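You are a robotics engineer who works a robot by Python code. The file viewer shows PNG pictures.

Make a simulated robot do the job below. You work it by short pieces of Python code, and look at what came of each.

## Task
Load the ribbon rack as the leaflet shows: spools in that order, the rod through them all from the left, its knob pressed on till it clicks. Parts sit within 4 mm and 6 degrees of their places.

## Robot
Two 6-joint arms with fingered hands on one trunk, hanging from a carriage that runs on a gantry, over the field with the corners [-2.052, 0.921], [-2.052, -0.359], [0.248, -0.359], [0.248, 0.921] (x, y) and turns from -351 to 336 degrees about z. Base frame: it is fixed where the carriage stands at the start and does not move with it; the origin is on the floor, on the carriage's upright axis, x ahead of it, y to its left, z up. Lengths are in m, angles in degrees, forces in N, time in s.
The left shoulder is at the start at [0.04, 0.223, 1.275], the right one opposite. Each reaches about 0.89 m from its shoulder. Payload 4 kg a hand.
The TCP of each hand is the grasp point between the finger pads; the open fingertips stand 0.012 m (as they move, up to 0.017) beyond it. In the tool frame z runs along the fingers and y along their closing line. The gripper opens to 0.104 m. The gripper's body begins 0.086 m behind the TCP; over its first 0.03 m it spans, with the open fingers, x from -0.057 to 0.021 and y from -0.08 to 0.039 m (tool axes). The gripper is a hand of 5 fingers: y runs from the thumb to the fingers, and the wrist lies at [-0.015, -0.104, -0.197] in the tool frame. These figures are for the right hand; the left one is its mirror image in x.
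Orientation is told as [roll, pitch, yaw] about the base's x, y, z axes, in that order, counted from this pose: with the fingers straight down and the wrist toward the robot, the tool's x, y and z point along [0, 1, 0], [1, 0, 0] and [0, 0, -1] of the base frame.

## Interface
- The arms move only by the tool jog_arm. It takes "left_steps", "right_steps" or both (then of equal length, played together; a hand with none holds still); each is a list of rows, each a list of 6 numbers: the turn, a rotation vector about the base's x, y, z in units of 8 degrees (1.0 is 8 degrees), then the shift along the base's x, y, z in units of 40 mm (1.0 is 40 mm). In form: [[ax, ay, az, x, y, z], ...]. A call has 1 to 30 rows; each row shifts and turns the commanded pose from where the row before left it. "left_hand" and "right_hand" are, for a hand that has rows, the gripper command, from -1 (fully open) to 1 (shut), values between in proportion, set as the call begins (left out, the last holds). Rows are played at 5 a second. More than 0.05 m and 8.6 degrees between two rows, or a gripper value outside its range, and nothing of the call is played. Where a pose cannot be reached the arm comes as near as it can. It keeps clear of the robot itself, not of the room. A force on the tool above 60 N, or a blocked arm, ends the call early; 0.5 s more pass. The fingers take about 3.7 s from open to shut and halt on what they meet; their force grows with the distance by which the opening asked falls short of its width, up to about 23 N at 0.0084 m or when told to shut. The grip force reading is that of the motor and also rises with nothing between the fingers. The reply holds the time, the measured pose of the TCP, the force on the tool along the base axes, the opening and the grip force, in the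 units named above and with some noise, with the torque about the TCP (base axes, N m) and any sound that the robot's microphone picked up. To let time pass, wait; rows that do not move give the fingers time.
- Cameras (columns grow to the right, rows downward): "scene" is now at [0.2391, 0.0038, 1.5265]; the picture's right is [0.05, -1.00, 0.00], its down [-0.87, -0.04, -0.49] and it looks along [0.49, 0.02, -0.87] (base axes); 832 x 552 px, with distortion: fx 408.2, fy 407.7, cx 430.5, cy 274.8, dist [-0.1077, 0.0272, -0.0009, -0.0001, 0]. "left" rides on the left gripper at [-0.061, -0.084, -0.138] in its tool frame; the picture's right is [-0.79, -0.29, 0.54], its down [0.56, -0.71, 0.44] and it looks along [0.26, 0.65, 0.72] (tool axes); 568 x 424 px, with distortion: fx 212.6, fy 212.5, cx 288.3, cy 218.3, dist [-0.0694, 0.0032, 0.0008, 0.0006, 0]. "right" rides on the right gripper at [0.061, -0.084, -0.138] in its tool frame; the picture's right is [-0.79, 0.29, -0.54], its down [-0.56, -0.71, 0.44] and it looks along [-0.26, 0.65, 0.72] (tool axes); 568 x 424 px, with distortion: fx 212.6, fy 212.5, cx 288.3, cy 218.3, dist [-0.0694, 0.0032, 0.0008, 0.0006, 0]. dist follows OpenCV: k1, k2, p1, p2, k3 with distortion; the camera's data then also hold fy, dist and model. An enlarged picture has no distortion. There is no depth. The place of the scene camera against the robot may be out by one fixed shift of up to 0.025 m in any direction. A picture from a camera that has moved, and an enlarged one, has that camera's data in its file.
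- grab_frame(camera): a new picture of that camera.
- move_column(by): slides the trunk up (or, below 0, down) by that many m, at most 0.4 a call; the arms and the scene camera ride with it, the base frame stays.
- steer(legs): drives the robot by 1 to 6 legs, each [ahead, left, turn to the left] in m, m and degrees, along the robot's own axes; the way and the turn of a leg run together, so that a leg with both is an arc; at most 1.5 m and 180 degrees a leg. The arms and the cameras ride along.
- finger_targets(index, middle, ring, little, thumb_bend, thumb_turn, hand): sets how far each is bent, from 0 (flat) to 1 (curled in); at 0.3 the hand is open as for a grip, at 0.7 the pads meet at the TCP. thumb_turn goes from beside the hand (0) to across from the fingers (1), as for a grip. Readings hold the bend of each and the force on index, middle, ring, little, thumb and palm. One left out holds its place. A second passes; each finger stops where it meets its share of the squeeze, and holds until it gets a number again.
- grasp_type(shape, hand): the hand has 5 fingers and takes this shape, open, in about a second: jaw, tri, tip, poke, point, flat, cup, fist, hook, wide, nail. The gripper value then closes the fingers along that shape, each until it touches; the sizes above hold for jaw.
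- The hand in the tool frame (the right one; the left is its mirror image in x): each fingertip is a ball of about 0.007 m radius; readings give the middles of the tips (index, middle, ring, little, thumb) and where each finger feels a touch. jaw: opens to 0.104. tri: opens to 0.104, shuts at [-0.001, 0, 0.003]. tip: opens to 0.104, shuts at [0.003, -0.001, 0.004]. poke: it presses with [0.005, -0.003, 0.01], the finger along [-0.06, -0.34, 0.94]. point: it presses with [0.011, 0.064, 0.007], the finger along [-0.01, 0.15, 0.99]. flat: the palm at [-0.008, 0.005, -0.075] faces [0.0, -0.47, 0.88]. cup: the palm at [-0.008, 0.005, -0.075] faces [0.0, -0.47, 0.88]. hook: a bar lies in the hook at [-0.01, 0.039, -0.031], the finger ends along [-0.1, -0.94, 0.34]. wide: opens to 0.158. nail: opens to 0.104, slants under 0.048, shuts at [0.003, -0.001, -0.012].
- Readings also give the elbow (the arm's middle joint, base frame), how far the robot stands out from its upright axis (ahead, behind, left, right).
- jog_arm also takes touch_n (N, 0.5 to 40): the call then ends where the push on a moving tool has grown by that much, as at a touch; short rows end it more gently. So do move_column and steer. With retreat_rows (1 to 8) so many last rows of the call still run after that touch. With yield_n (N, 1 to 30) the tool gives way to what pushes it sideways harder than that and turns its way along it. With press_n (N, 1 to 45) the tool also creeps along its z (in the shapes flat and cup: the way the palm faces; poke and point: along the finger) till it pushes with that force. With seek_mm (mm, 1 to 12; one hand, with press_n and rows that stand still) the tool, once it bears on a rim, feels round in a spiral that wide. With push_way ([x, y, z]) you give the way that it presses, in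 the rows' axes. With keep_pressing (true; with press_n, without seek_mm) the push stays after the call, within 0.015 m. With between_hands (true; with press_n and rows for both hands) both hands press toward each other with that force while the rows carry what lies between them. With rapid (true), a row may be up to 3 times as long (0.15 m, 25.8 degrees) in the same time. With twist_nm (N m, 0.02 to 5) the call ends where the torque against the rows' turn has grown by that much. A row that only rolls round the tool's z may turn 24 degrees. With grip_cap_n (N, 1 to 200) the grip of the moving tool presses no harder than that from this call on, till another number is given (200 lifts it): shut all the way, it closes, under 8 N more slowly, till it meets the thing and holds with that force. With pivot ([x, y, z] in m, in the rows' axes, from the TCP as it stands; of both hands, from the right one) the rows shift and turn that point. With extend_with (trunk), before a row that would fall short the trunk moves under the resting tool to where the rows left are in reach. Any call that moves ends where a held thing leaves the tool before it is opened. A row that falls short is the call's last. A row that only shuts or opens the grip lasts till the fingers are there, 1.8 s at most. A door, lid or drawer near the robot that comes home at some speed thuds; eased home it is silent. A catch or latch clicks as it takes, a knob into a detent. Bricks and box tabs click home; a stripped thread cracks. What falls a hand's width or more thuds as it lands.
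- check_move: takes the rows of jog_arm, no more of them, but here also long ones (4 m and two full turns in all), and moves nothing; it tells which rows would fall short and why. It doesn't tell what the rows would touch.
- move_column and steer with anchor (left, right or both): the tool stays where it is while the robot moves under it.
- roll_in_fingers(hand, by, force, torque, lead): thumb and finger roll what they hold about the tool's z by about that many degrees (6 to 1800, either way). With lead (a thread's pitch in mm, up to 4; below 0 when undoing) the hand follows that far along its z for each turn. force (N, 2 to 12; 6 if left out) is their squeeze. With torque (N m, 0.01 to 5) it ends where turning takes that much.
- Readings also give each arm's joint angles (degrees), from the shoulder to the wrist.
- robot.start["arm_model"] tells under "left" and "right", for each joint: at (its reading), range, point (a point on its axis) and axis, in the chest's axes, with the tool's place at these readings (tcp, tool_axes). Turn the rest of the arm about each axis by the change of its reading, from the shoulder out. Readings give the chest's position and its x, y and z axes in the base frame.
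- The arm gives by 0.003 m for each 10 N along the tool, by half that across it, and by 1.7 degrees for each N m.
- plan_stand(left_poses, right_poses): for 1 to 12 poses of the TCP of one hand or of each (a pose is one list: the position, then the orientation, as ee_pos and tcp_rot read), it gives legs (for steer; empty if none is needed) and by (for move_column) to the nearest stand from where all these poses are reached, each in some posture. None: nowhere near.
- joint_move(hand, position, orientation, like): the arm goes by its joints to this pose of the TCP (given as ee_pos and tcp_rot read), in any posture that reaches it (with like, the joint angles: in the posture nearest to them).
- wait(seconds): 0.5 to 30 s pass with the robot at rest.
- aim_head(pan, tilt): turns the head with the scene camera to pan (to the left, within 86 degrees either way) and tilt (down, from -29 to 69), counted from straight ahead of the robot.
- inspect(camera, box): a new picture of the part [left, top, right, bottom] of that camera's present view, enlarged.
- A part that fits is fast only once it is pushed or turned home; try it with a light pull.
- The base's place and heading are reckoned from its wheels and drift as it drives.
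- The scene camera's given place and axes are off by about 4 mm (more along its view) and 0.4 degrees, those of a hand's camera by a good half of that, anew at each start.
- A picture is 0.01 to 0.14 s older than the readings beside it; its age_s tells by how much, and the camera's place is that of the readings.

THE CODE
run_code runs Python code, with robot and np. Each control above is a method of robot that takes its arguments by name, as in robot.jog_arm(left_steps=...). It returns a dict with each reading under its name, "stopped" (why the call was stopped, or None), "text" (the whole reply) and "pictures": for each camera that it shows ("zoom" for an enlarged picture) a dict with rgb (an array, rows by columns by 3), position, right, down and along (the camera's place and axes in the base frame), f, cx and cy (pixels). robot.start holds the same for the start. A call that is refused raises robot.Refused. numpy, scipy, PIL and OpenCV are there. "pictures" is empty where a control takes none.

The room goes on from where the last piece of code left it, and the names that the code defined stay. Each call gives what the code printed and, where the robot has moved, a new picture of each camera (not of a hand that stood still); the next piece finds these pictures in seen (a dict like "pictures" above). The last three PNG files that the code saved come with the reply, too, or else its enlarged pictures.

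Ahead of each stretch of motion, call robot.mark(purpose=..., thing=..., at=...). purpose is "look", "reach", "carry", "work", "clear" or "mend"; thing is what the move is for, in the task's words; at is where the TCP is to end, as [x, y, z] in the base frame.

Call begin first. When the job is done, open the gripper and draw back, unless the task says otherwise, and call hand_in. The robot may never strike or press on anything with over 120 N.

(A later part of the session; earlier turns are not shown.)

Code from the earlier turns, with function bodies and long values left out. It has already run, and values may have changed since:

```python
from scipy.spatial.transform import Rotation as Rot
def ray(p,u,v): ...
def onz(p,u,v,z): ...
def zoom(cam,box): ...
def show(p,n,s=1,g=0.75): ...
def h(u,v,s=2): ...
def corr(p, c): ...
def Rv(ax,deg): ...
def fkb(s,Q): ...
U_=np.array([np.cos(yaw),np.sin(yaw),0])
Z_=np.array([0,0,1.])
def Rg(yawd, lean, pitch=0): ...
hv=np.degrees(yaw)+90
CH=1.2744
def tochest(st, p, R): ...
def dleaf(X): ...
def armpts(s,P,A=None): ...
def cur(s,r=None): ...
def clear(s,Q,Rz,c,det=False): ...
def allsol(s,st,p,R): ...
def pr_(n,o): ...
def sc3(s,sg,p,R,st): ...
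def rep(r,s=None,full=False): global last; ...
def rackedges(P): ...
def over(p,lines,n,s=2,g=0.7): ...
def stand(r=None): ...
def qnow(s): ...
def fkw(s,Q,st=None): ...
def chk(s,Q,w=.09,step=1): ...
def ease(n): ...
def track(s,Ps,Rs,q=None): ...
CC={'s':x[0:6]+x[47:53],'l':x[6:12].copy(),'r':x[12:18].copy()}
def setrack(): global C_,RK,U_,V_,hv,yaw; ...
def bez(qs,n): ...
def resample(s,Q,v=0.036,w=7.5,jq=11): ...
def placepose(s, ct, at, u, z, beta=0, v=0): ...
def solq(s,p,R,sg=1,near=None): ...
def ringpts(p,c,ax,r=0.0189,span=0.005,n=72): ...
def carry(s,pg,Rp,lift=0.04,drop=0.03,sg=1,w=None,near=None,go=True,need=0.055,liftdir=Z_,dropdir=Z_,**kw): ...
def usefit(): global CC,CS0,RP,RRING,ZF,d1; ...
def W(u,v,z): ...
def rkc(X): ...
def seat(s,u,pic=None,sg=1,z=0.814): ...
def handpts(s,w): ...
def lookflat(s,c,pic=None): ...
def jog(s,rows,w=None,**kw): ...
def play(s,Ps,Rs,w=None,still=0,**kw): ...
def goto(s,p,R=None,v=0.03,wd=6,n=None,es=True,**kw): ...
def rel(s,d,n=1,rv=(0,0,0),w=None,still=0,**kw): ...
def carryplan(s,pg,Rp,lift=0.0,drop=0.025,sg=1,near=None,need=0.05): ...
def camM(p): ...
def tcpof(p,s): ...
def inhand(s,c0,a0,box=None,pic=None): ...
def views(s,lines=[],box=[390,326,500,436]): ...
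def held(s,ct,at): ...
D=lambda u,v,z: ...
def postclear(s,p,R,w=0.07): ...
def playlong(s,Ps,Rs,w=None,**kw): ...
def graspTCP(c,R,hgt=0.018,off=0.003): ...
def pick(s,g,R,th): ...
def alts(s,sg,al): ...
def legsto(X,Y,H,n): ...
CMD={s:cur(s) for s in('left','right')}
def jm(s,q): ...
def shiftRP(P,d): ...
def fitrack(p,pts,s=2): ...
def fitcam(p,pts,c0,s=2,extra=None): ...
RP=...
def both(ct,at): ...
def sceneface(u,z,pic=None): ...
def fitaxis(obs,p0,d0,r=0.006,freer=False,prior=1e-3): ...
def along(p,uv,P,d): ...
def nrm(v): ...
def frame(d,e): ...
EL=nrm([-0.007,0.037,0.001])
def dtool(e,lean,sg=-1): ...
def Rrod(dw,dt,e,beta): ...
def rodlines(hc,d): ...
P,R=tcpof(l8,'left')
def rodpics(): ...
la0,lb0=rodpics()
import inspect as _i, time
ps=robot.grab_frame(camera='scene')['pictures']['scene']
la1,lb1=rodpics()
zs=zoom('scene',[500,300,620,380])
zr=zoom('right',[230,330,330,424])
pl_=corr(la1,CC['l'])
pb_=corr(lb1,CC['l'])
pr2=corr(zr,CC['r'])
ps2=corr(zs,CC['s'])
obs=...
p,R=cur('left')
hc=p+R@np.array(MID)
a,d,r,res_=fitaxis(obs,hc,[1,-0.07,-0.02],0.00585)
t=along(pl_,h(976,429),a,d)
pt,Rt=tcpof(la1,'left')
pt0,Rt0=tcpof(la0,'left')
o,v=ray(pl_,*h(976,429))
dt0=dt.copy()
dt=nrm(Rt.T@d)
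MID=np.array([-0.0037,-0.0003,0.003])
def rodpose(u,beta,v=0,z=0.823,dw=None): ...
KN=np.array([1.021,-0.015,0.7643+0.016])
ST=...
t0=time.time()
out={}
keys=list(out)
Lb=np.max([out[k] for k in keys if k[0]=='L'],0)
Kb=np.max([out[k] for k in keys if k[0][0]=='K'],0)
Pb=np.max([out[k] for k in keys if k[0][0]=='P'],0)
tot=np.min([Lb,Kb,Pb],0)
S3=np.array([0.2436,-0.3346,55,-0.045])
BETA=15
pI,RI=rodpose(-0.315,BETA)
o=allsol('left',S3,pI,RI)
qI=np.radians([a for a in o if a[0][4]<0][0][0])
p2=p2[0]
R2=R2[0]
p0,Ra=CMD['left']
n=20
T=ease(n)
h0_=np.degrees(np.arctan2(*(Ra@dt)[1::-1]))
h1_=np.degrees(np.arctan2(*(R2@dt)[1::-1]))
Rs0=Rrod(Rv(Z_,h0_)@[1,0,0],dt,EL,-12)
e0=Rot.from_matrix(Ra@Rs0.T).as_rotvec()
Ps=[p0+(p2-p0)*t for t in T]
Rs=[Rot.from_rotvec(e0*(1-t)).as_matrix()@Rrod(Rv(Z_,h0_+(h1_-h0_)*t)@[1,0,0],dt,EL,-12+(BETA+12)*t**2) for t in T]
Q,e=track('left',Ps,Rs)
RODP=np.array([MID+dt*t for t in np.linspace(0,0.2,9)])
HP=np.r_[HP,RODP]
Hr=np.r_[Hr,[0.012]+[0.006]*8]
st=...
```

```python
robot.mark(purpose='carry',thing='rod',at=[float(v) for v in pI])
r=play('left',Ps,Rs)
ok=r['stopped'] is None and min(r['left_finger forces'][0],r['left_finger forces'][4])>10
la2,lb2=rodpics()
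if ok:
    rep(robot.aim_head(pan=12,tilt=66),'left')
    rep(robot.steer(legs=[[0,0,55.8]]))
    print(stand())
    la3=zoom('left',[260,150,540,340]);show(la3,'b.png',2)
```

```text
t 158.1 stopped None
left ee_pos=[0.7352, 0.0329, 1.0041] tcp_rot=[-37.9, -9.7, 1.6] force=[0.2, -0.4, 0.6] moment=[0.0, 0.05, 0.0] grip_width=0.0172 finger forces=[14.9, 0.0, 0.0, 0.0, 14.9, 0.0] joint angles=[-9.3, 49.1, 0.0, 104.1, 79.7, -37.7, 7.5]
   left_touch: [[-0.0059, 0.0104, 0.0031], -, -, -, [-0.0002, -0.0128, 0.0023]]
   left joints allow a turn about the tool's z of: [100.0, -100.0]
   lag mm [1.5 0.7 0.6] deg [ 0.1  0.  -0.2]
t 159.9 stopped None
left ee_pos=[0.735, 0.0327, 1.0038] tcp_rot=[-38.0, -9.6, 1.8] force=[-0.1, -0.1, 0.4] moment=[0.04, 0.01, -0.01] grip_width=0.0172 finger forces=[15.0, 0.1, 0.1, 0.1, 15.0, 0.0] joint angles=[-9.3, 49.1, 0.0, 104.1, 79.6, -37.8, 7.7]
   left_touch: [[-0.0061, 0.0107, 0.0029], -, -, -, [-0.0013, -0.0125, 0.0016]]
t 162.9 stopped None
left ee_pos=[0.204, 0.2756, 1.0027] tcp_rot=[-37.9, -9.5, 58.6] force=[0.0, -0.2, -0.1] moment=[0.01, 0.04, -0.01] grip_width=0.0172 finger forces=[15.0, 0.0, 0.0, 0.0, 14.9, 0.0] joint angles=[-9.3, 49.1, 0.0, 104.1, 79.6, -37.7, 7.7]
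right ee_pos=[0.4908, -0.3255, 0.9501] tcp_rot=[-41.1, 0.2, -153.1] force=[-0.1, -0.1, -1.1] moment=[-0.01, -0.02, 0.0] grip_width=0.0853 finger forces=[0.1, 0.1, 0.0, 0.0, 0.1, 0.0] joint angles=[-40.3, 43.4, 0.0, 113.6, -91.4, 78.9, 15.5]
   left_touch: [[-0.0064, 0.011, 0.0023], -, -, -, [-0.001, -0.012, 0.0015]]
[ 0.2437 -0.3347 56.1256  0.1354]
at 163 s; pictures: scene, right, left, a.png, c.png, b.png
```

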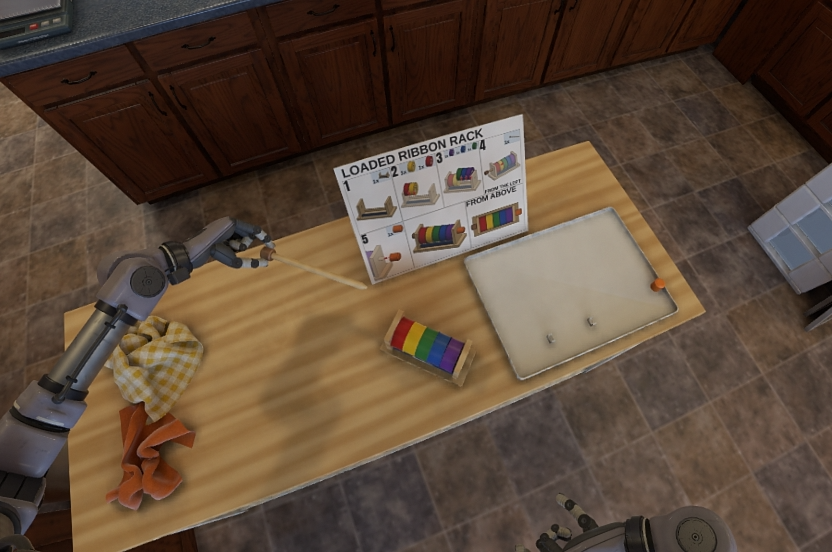

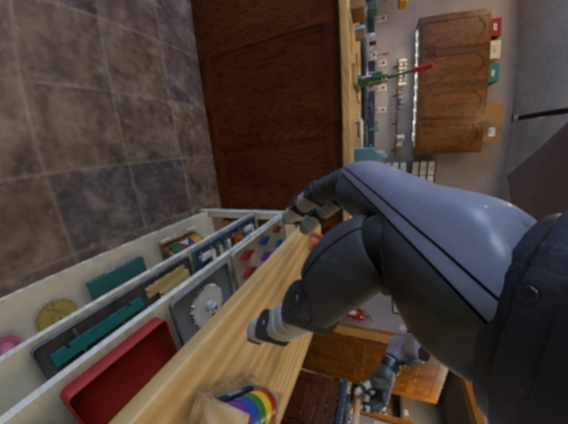

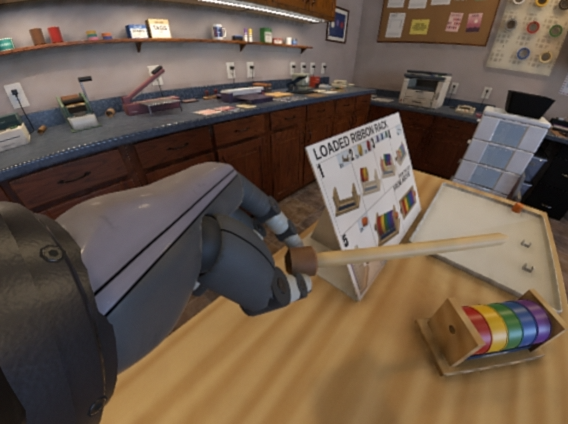

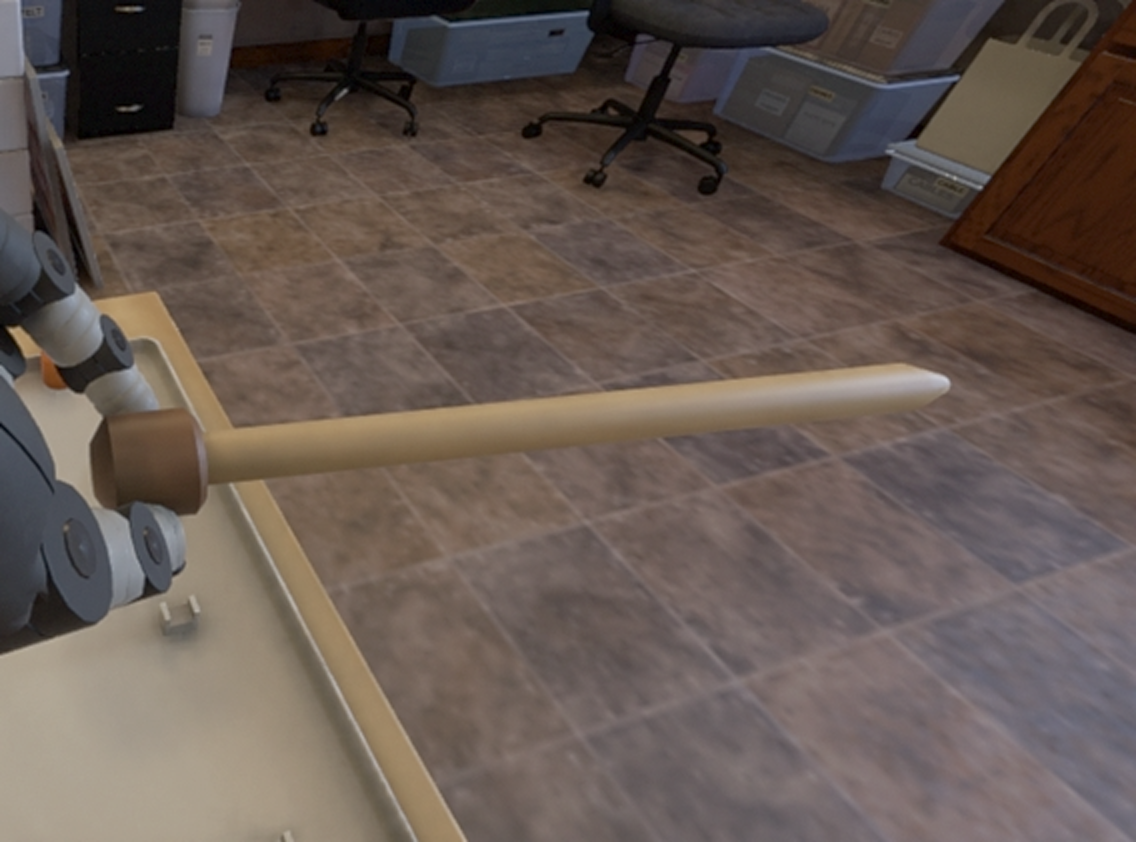

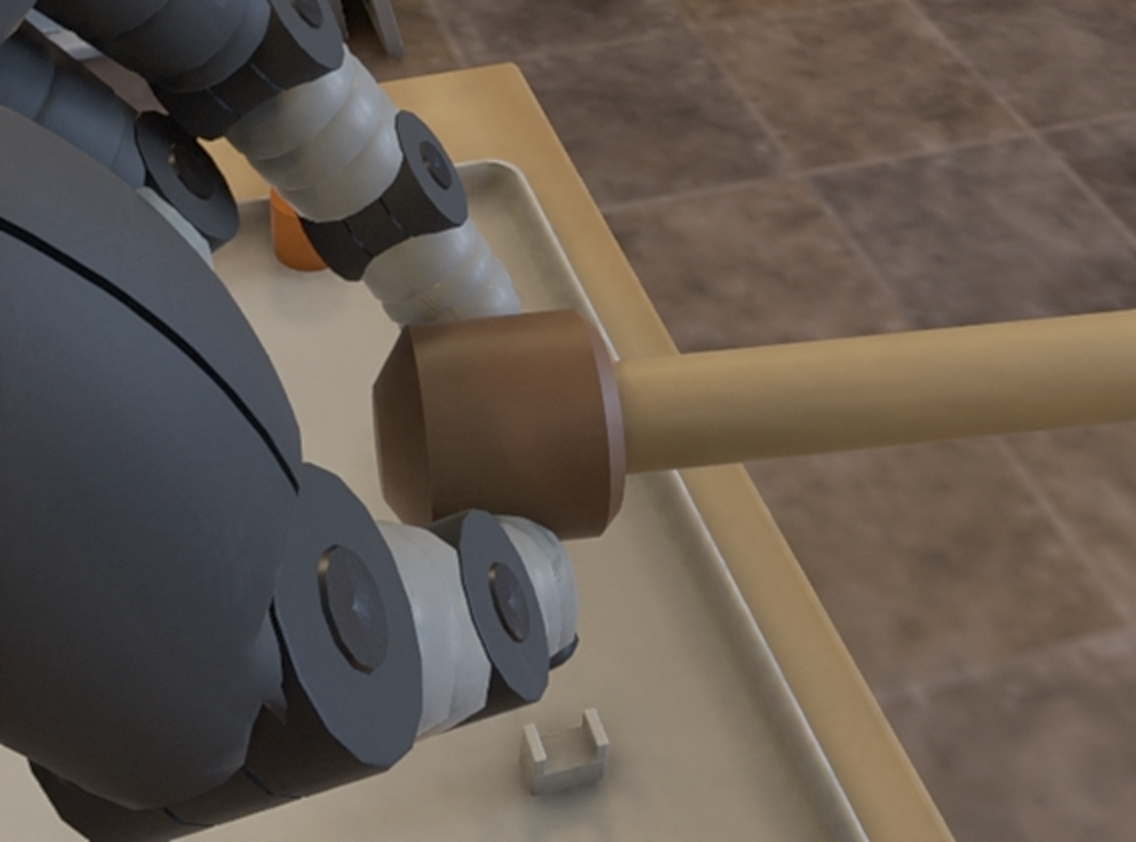

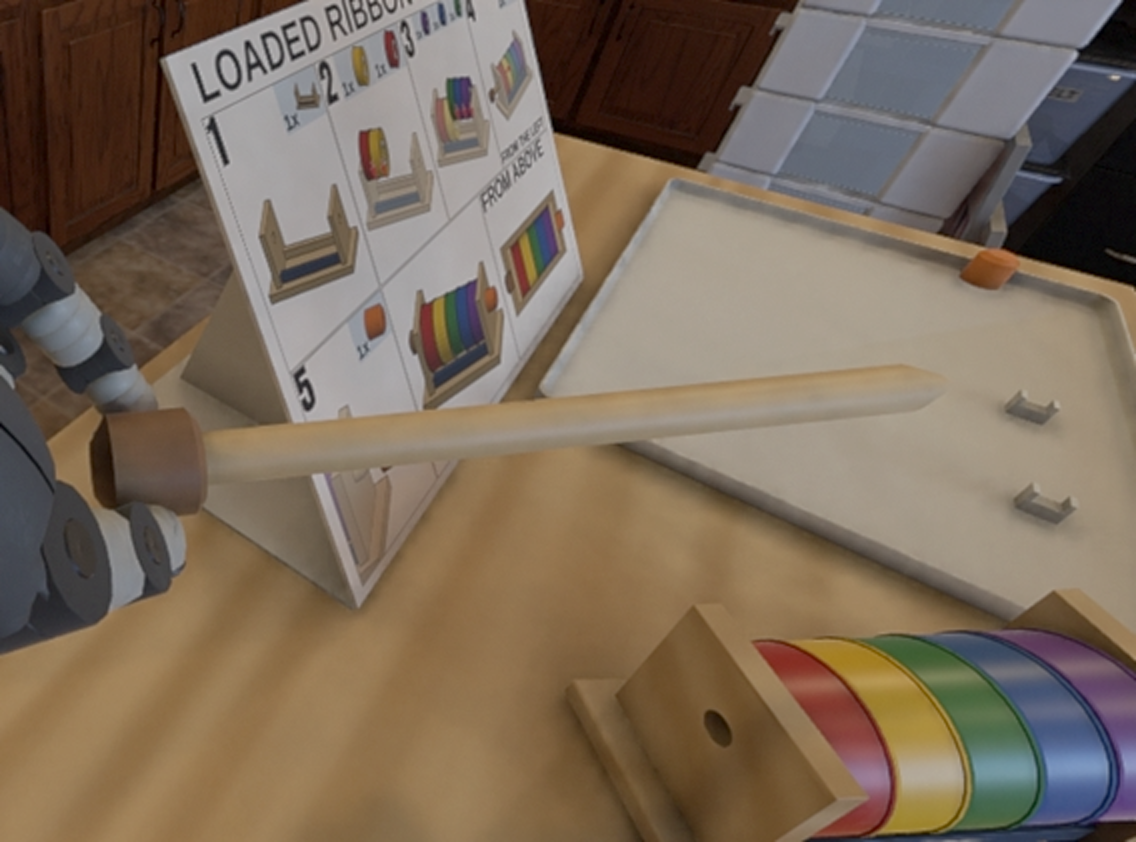

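```python
for s in('left','right'):CMD[s]=cur(s)
zs=zoom('scene',[250,230,490,390]);over(corr(zs,CC['s']),rackedges(RP),'a.png')
zl=zoom('left',[400,270,568,395]);over(corr(zl,CC['l']),rackedges(RP),'b.png')
zr=zoom('right',[180,340,400,424]);over(corr(zr,CC['r']),rackedges(RP),'c.png')
ps=corr(seen['scene'],CC['s'])
for uv in [(203,350),(195,440),(150,317),(160,420)]:print(onz(ps,*uv,0.77))
st=stand();st[3]=-0.045
_,_,P,A=fkb('left',qnow('left')[None]);pts,rad=armpts('left',P,A);print(pts[0]@Rv(Z_,st[2]).T+[st[0],st[1],CH+st[3]])
```

```text
Traceback (most recent call last):
  File "code88", line 2, in <module>
    zs=zoom('scene',[250,230,490,390]);over(corr(zs,CC['s']),rackedges(RP),'a.png')
                                                             ~~~~~~~~~^^^^
  File "code23", line 8, in rackedges
    return [np.array([rk(P,a),rk(P,b)]) for a,b in E]
                      ~~^^^^^
  File "code6", line 11, in rk
    d=dict(zip(names,P));u,v,w=eval(f,{},d);c,s=np.cos(d['yaw']),np.sin(d['yaw'])
                               ~~~~^^^^^^^^
NameError: name 'L' is not defined
at 163 s; pictures: 238_zoom.png
```

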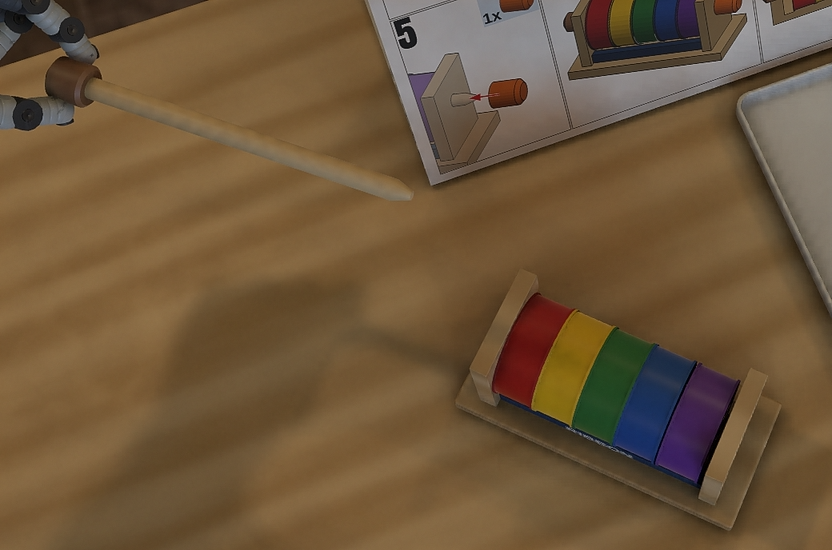

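```python
names='x,y,yaw,zb,L,t,W,H,g,g2,zr,zh,BL,BW'.split(',');print(dict(zip(names,RP.round(4))))
over(corr(zs,CC['s']),rackedges(RP),'a.png')
zl=zoom('left',[400,270,568,395]);over(corr(zl,CC['l']),rackedges(RP),'b.png')
zr=zoom('right',[180,340,400,424]);over(corr(zr,CC['r']),rackedges(RP),'c.png')
ps=corr(robot.grab_frame(camera='scene')['pictures']['scene'],CC['s'])
for uv in [(203,350),(195,440),(150,317),(160,420)]:print(onz(ps,*uv,0.77))
st=stand();st[3]=-0.045
_,_,P,A=fkb('left',qnow('left')[None]);pts,rad=armpts('left',P,A);print(pts[0]@Rv(Z_,st[2]).T+[st[0],st[1],CH+st[3]])
```

```text
{'x': np.float64(0.4403), 'y': np.float64(0.0493), 'yaw': np.float64(-0.7954), 'zb': np.float64(0.7743), 'L': np.float64(0.0728), 't': np.float64(0.0117), 'W': np.float64(0.0358), 'H': np.float64(0.8519), 'g': np.float64(0.0205), 'g2': np.float64(0.03), 'zr': np.float64(0.7852), 'zh': np.float64(0.8222), 'BL': np.float64(0.0995), 'BW': np.float64(0.045)}
[-0.0468  0.2324  0.77  ]
[-0.0987  0.0412  0.77  ]
[-0.1614  0.3606  0.77  ]
[-0.1679  0.1091  0.77  ]
[[-0.0289 -0.1074  1.1158]
 [-0.1387 -0.0377  1.0022]
 [-0.0855  0.0487  0.982 ]
 [-0.0119  0.1235  0.9822]
 [ 0.0618  0.1983  0.9824]
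 [ 0.0234  0.236   0.9496]
 [ 0.0052  0.254   0.934 ]
 [ 0.0665  0.2548  0.921 ]
 [ 0.1017  0.2703  0.8975]]
at 163 s; pictures: a.png, b.png, c.png
```

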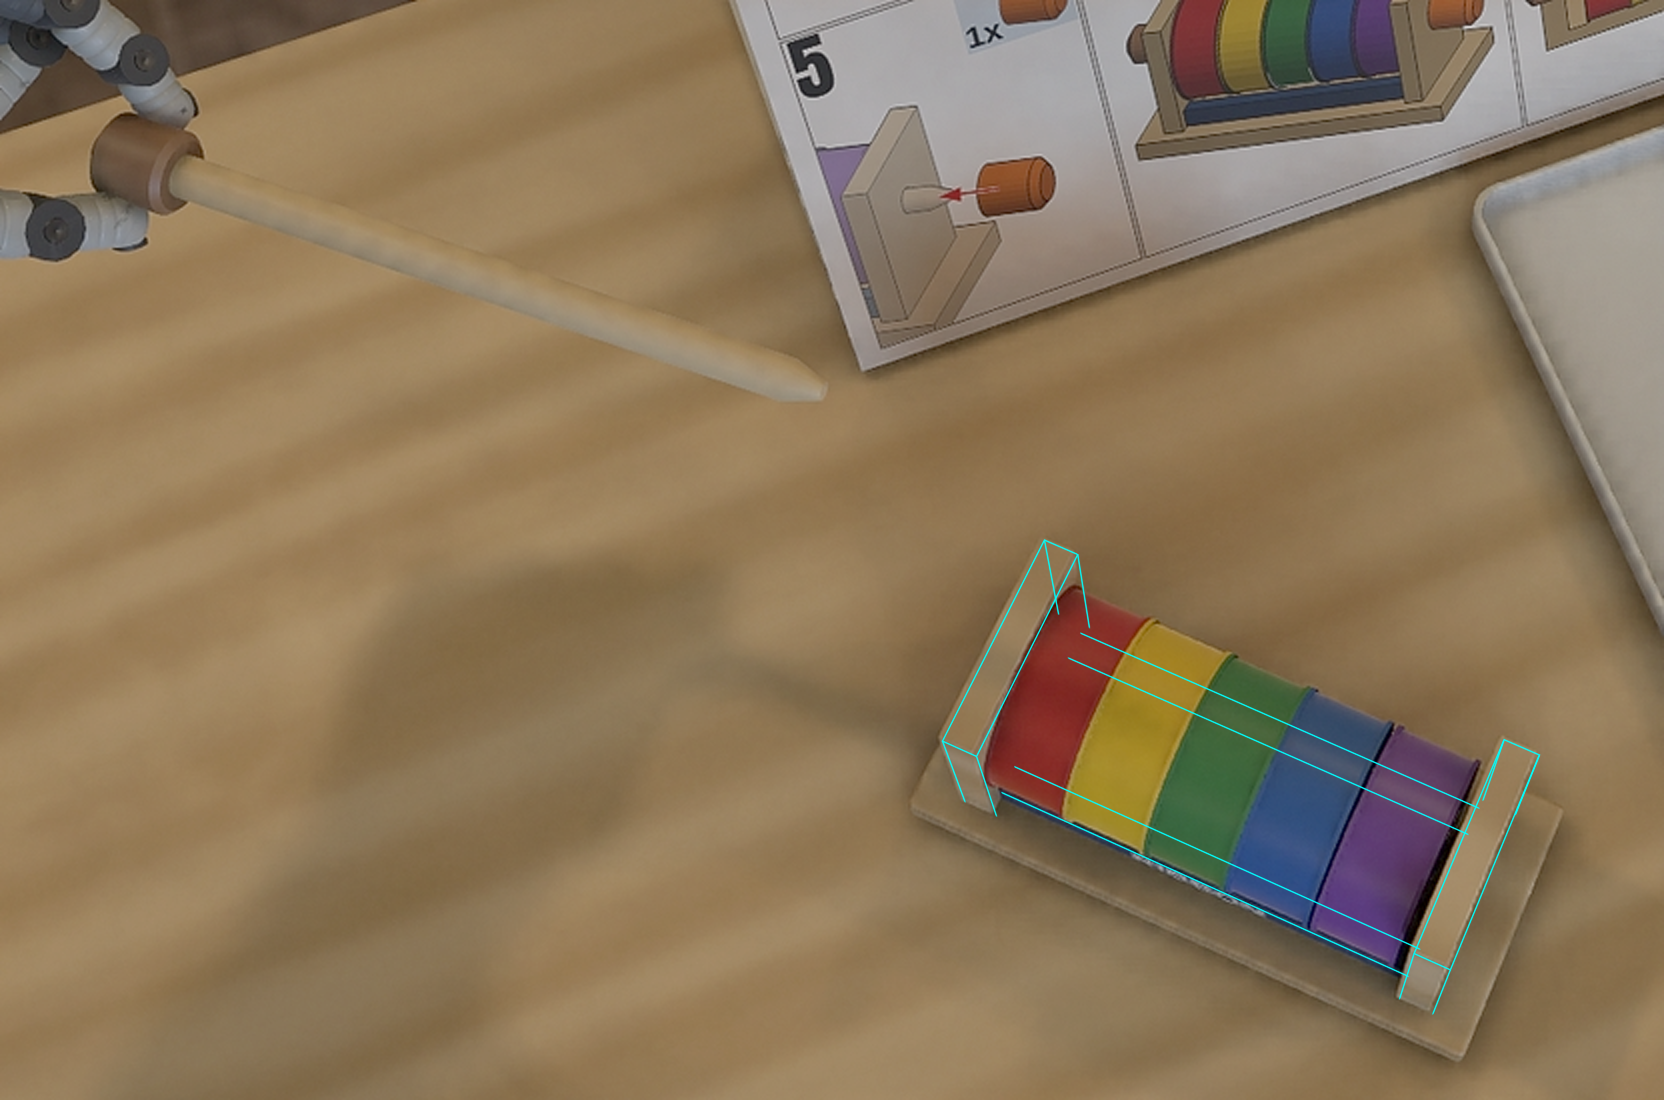

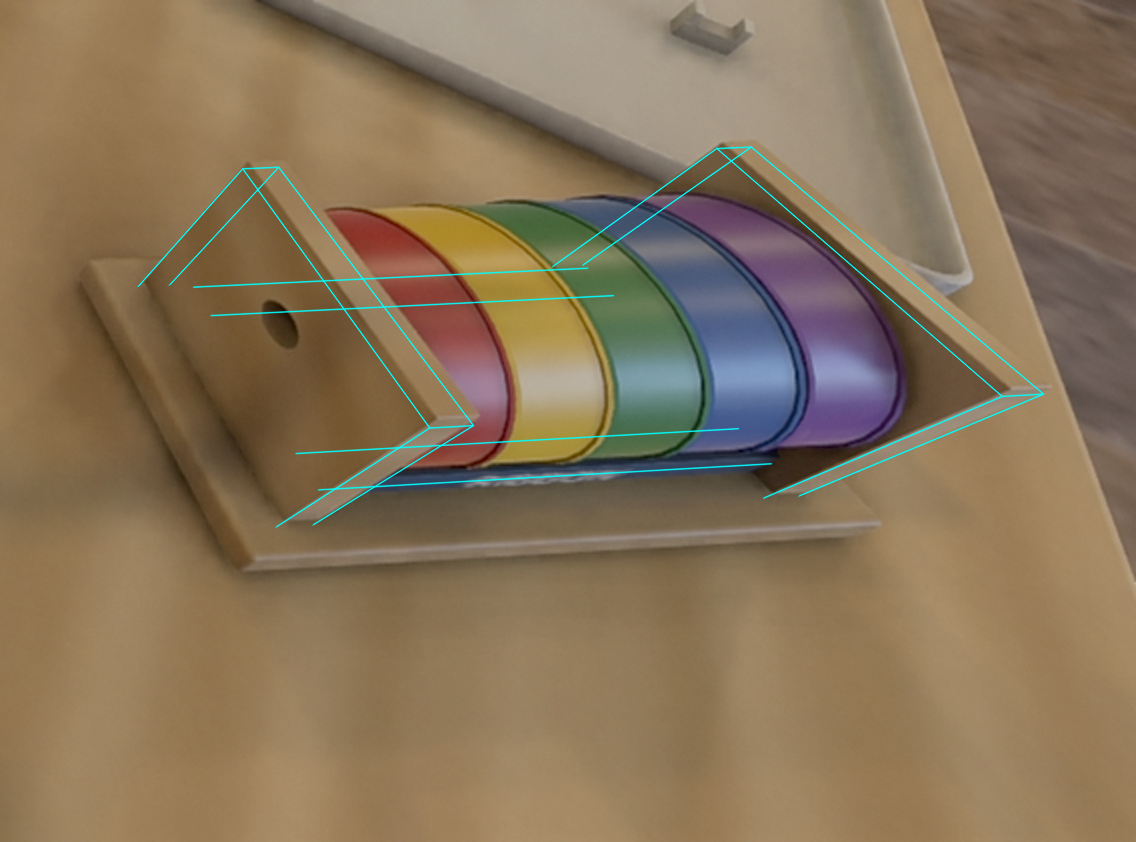

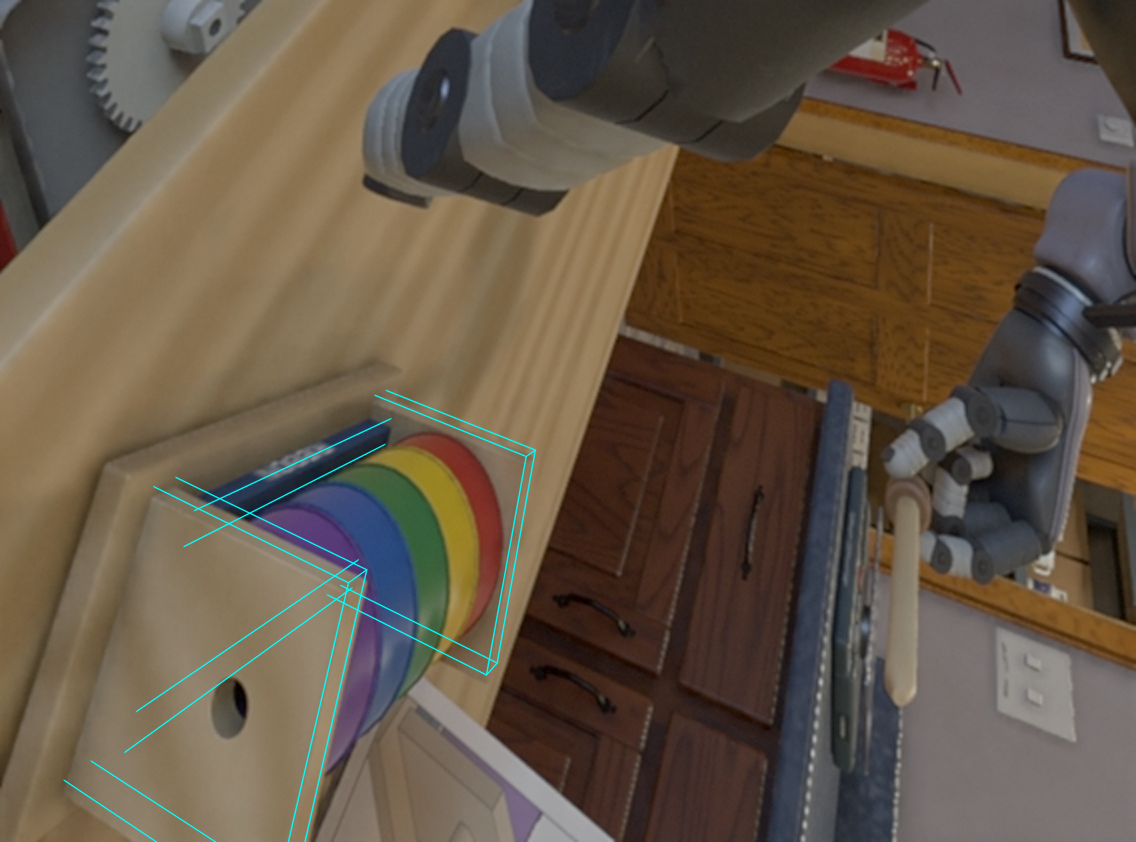

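```python
RP=fitrack(corr(zl,CC['l']),[('-L-t,W,H',(247,161)),('-L,W,H',(283,160)),('-L-t,-W,H',(437,419)),('-L,-W,H',(481,416)),('L,W,H',(720,143)),('L+t,W,H',(754,141)),('L,-W,H',(1010,389)),('L+t,-W,H',(1052,386)),('-L-t,-W,zb',(281,520)),('-BL,-BW,zb',(256,560)),('BL,-BW,zb',(881,522))]);setrack()
cs=fitcam(zs,[('-L-t,W,H',(1042,538)),('-L,W,H',(1076,552)),('-L-t,-W,H',(939,738)),('L,W,H',(1502,737)),('L+t,W,H',(1538,753)),('-BL,-BW,zb',(911,804)),('BL,-BW,zb',(1462,1055)),('BL,BW,zb',(1563,810))],CC['s'])
cr=fitcam(zr,[('L+t,0,zh',(229,708)),('L+t,-W,H',(347,590)),('BL,-BW,zb',(130,473)),('L+t,-W,zb',(155,493)),('L+t,W,zb',(65,790))],CC['r'])
pl_=corr(la3,CC['l']);pr2=corr(zr,cr);ps2=corr(zs,cs)
obs=[(pl_,h(*uv)) for uv in [(215,430),(215,484),(880,365),(900,412)]]+[(pr2,h(*uv)) for uv in [(893,535),(919,535),(886,680),(916,680)]]+[(ps2,h(*uv)) for uv in [(205,161),(192,200),(790,355),(770,398)]]
p,R=cur('left');hc=p+R@MID
a,d,r,res_=fitaxis(obs,hc,U_,0.00585);print(rkc(a),RK.T@d,res_,RK.T@(a-hc))
print('tip',along(pl_,h(949,383),a,d),along(ps2,h(826,392),a,d),along(pr2,h(900,702),a,d))
pt,Rt=tcpof(la3,'left');print(Rt.T@d,dt,dt0,np.degrees(np.arccos((Rt.T@d)@dt)),Rt.T@(a-pt))
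```

```text
rack shift uvz [0.0018 0.0012 0.0016] yaw 0.01 res [ 0.5  0.4  0.5  0.1 -0.4  0.3 -0.5  0.6  0.9 -0.7  1.1 -0.4 -0.8 -0.5 -1.1 -0.1  0.2 -0.  -0.8  0.2  1.6 -0. ]
cam [ 0.0073  0.004  -0.0262 -0.0019  0.0028 -0.013 ] res [ 0.3 -0.3 -0.1 -0.1  0.8 -0.  -0.3  0.1 -0.7 -0.2 -0.3  0.6 -0.2  1.2  0.7 -2.1]
cam [ 0.0032 -0.0032  0.0002  0.0025 -0.0048 -0.0031] res [ 0.2 -1.7  0.4  0.9  1.5 -0.4 -1.3  0.9 -0.9 -0.1]
[-0.3242 -0.0113  1.0057] [0.997  0.0758 0.0181] [ 0.8  -0.58  0.25 -0.11  1.03  0.31 -0.08 -0.07 -0.78  0.29  0.21  0.5 ] [ 0.     -0.0007  0.0032]
tip 0.2053793733145082 0.2031394199765857 0.2053221390000442
[-0.8049 -0.1643  0.5702] [-0.791  -0.2244  0.5692] [-0.8307 -0.1715  0.5297] 3.534683706510754 [-0.005   0.     -0.0004]
at 163 s; pictures: none, as the robot has not moved
```

```python
rep(robot.move_column(by=-0.18));print(stand())
for s in('left','right'):CMD[s]=cur(s)
CC['s']=cs
zs=zoom('scene',[250,230,490,390]);over(corr(zs,CC['s']),rackedges(RP),'a.png')
zl=zoom('left',[270,140,568,362]);show(zl,'b.png',2)
zr=zoom('right',[230,340,350,424]);show(zr,'c.png',2)
```

```text
t 165.7 stopped None
left ee_pos=[0.2046, 0.2748, 0.8226] tcp_rot=[-37.9, -9.4, 58.6] force=[0.4, -0.8, -0.7] moment=[-0.01, 0.0, -0.02] grip_width=0.0172 finger forces=[15.0, 0.0, 0.0, 0.0, 14.9, 0.0] joint angles=[-9.3, 49.0, 0.0, 104.0, 79.6, -37.8, 7.5]
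right ee_pos=[0.4899, -0.3248, 0.7703] tcp_rot=[-41.1, 0.2, -153.1] force=[1.0, -0.5, -0.4] moment=[0.02, -0.01, 0.0] grip_width=0.0853 finger forces=[0.0, 0.0, 0.0, 0.1, 0.0, 0.0] joint angles=[-40.4, 43.4, 0.0, 113.6, -91.4, 78.9, 15.5]
   left_touch: [[-0.0057, 0.0108, 0.0024], -, -, -, [-0.0011, -0.0124, 0.0019]]
[ 0.2447 -0.335  56.1431 -0.0443]
at 166 s; pictures: scene, right, left, a.png, b.png, c.png
```

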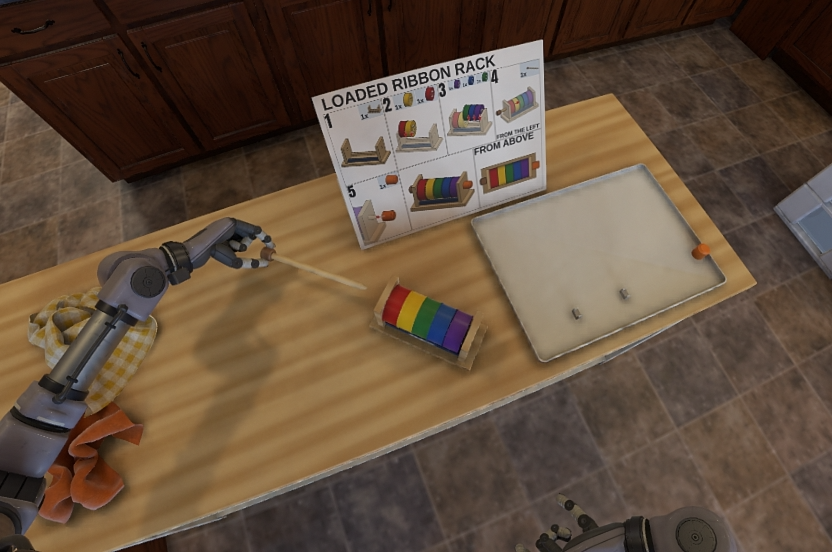

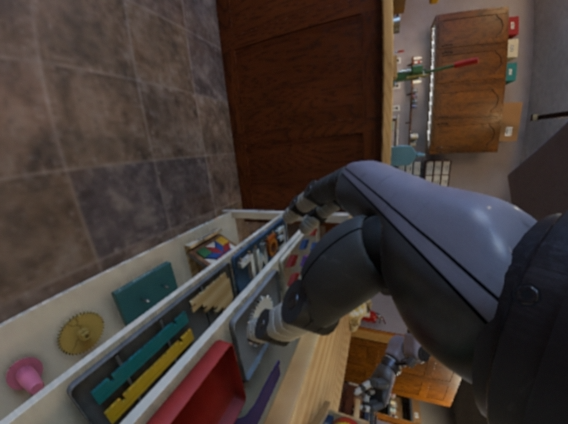

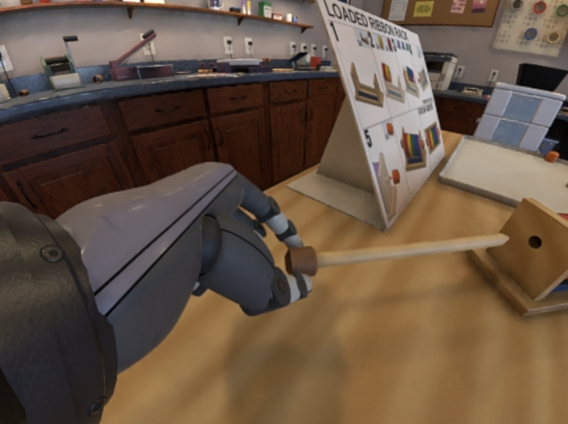

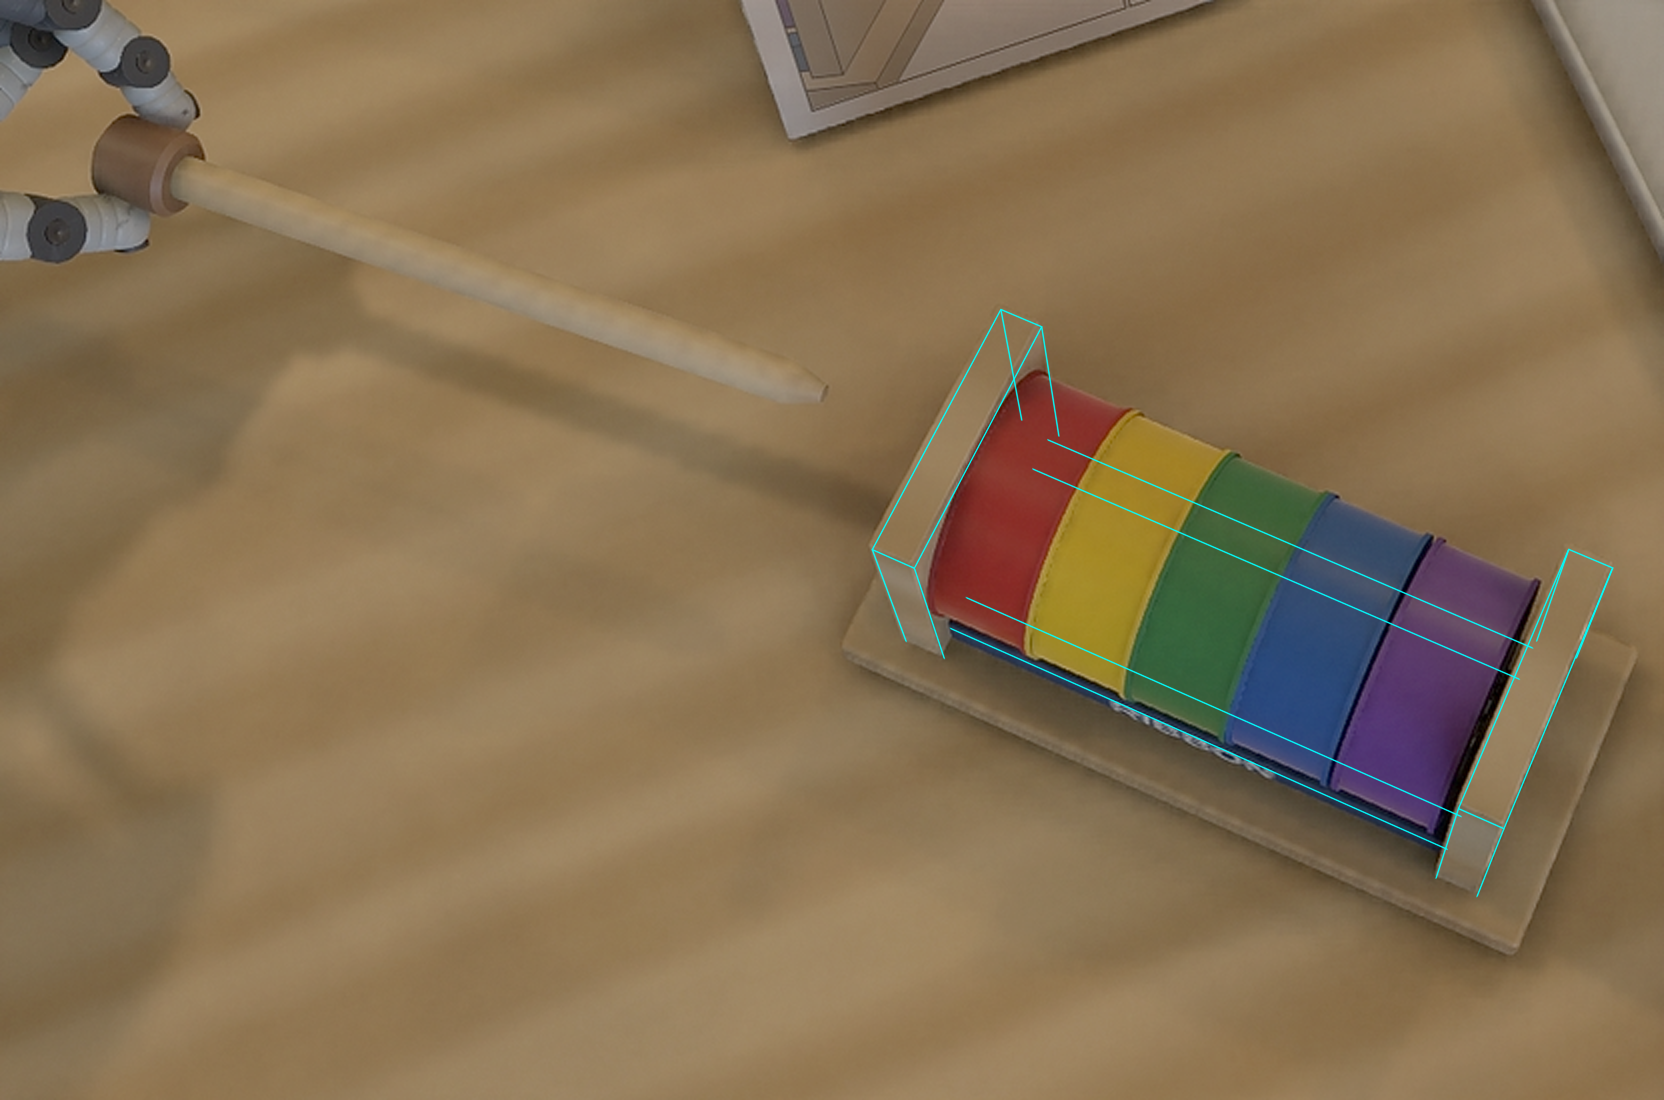

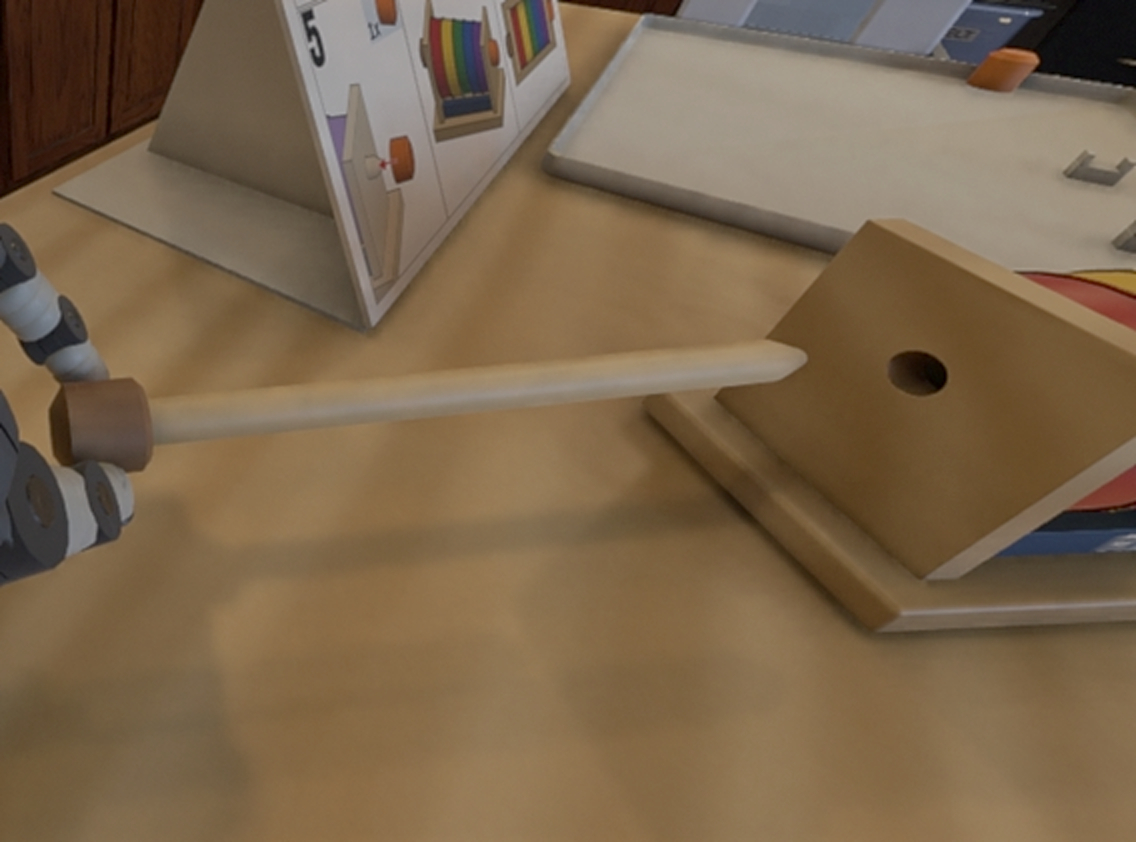

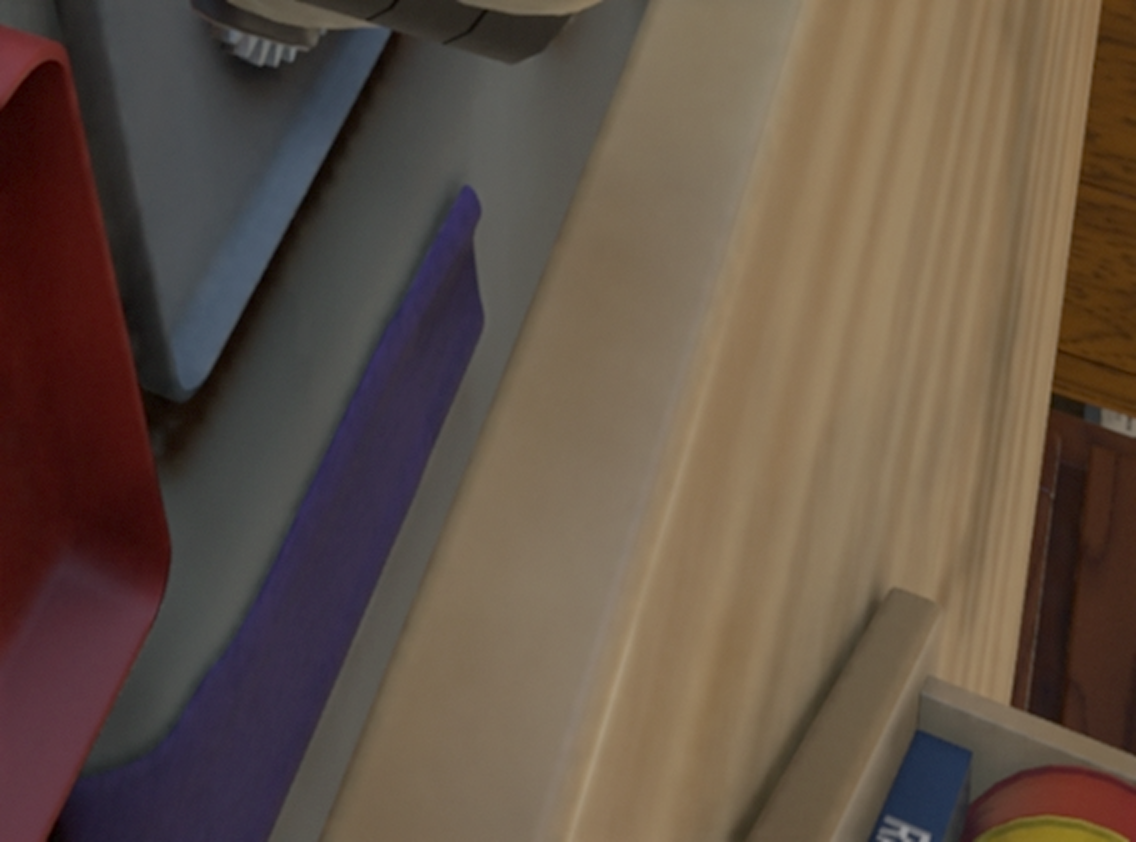

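```python
zr=zoom('right',[305,365,400,424]);show(zr,'c.png',2)
zl2=zoom('left',[450,190,568,322]);show(zl2,'b.png',2)
zs2=zoom('scene',[350,265,500,375]);show(zs2,'a.png',2)
```

```text
at 166 s; pictures: c.png, b.png, a.png
```

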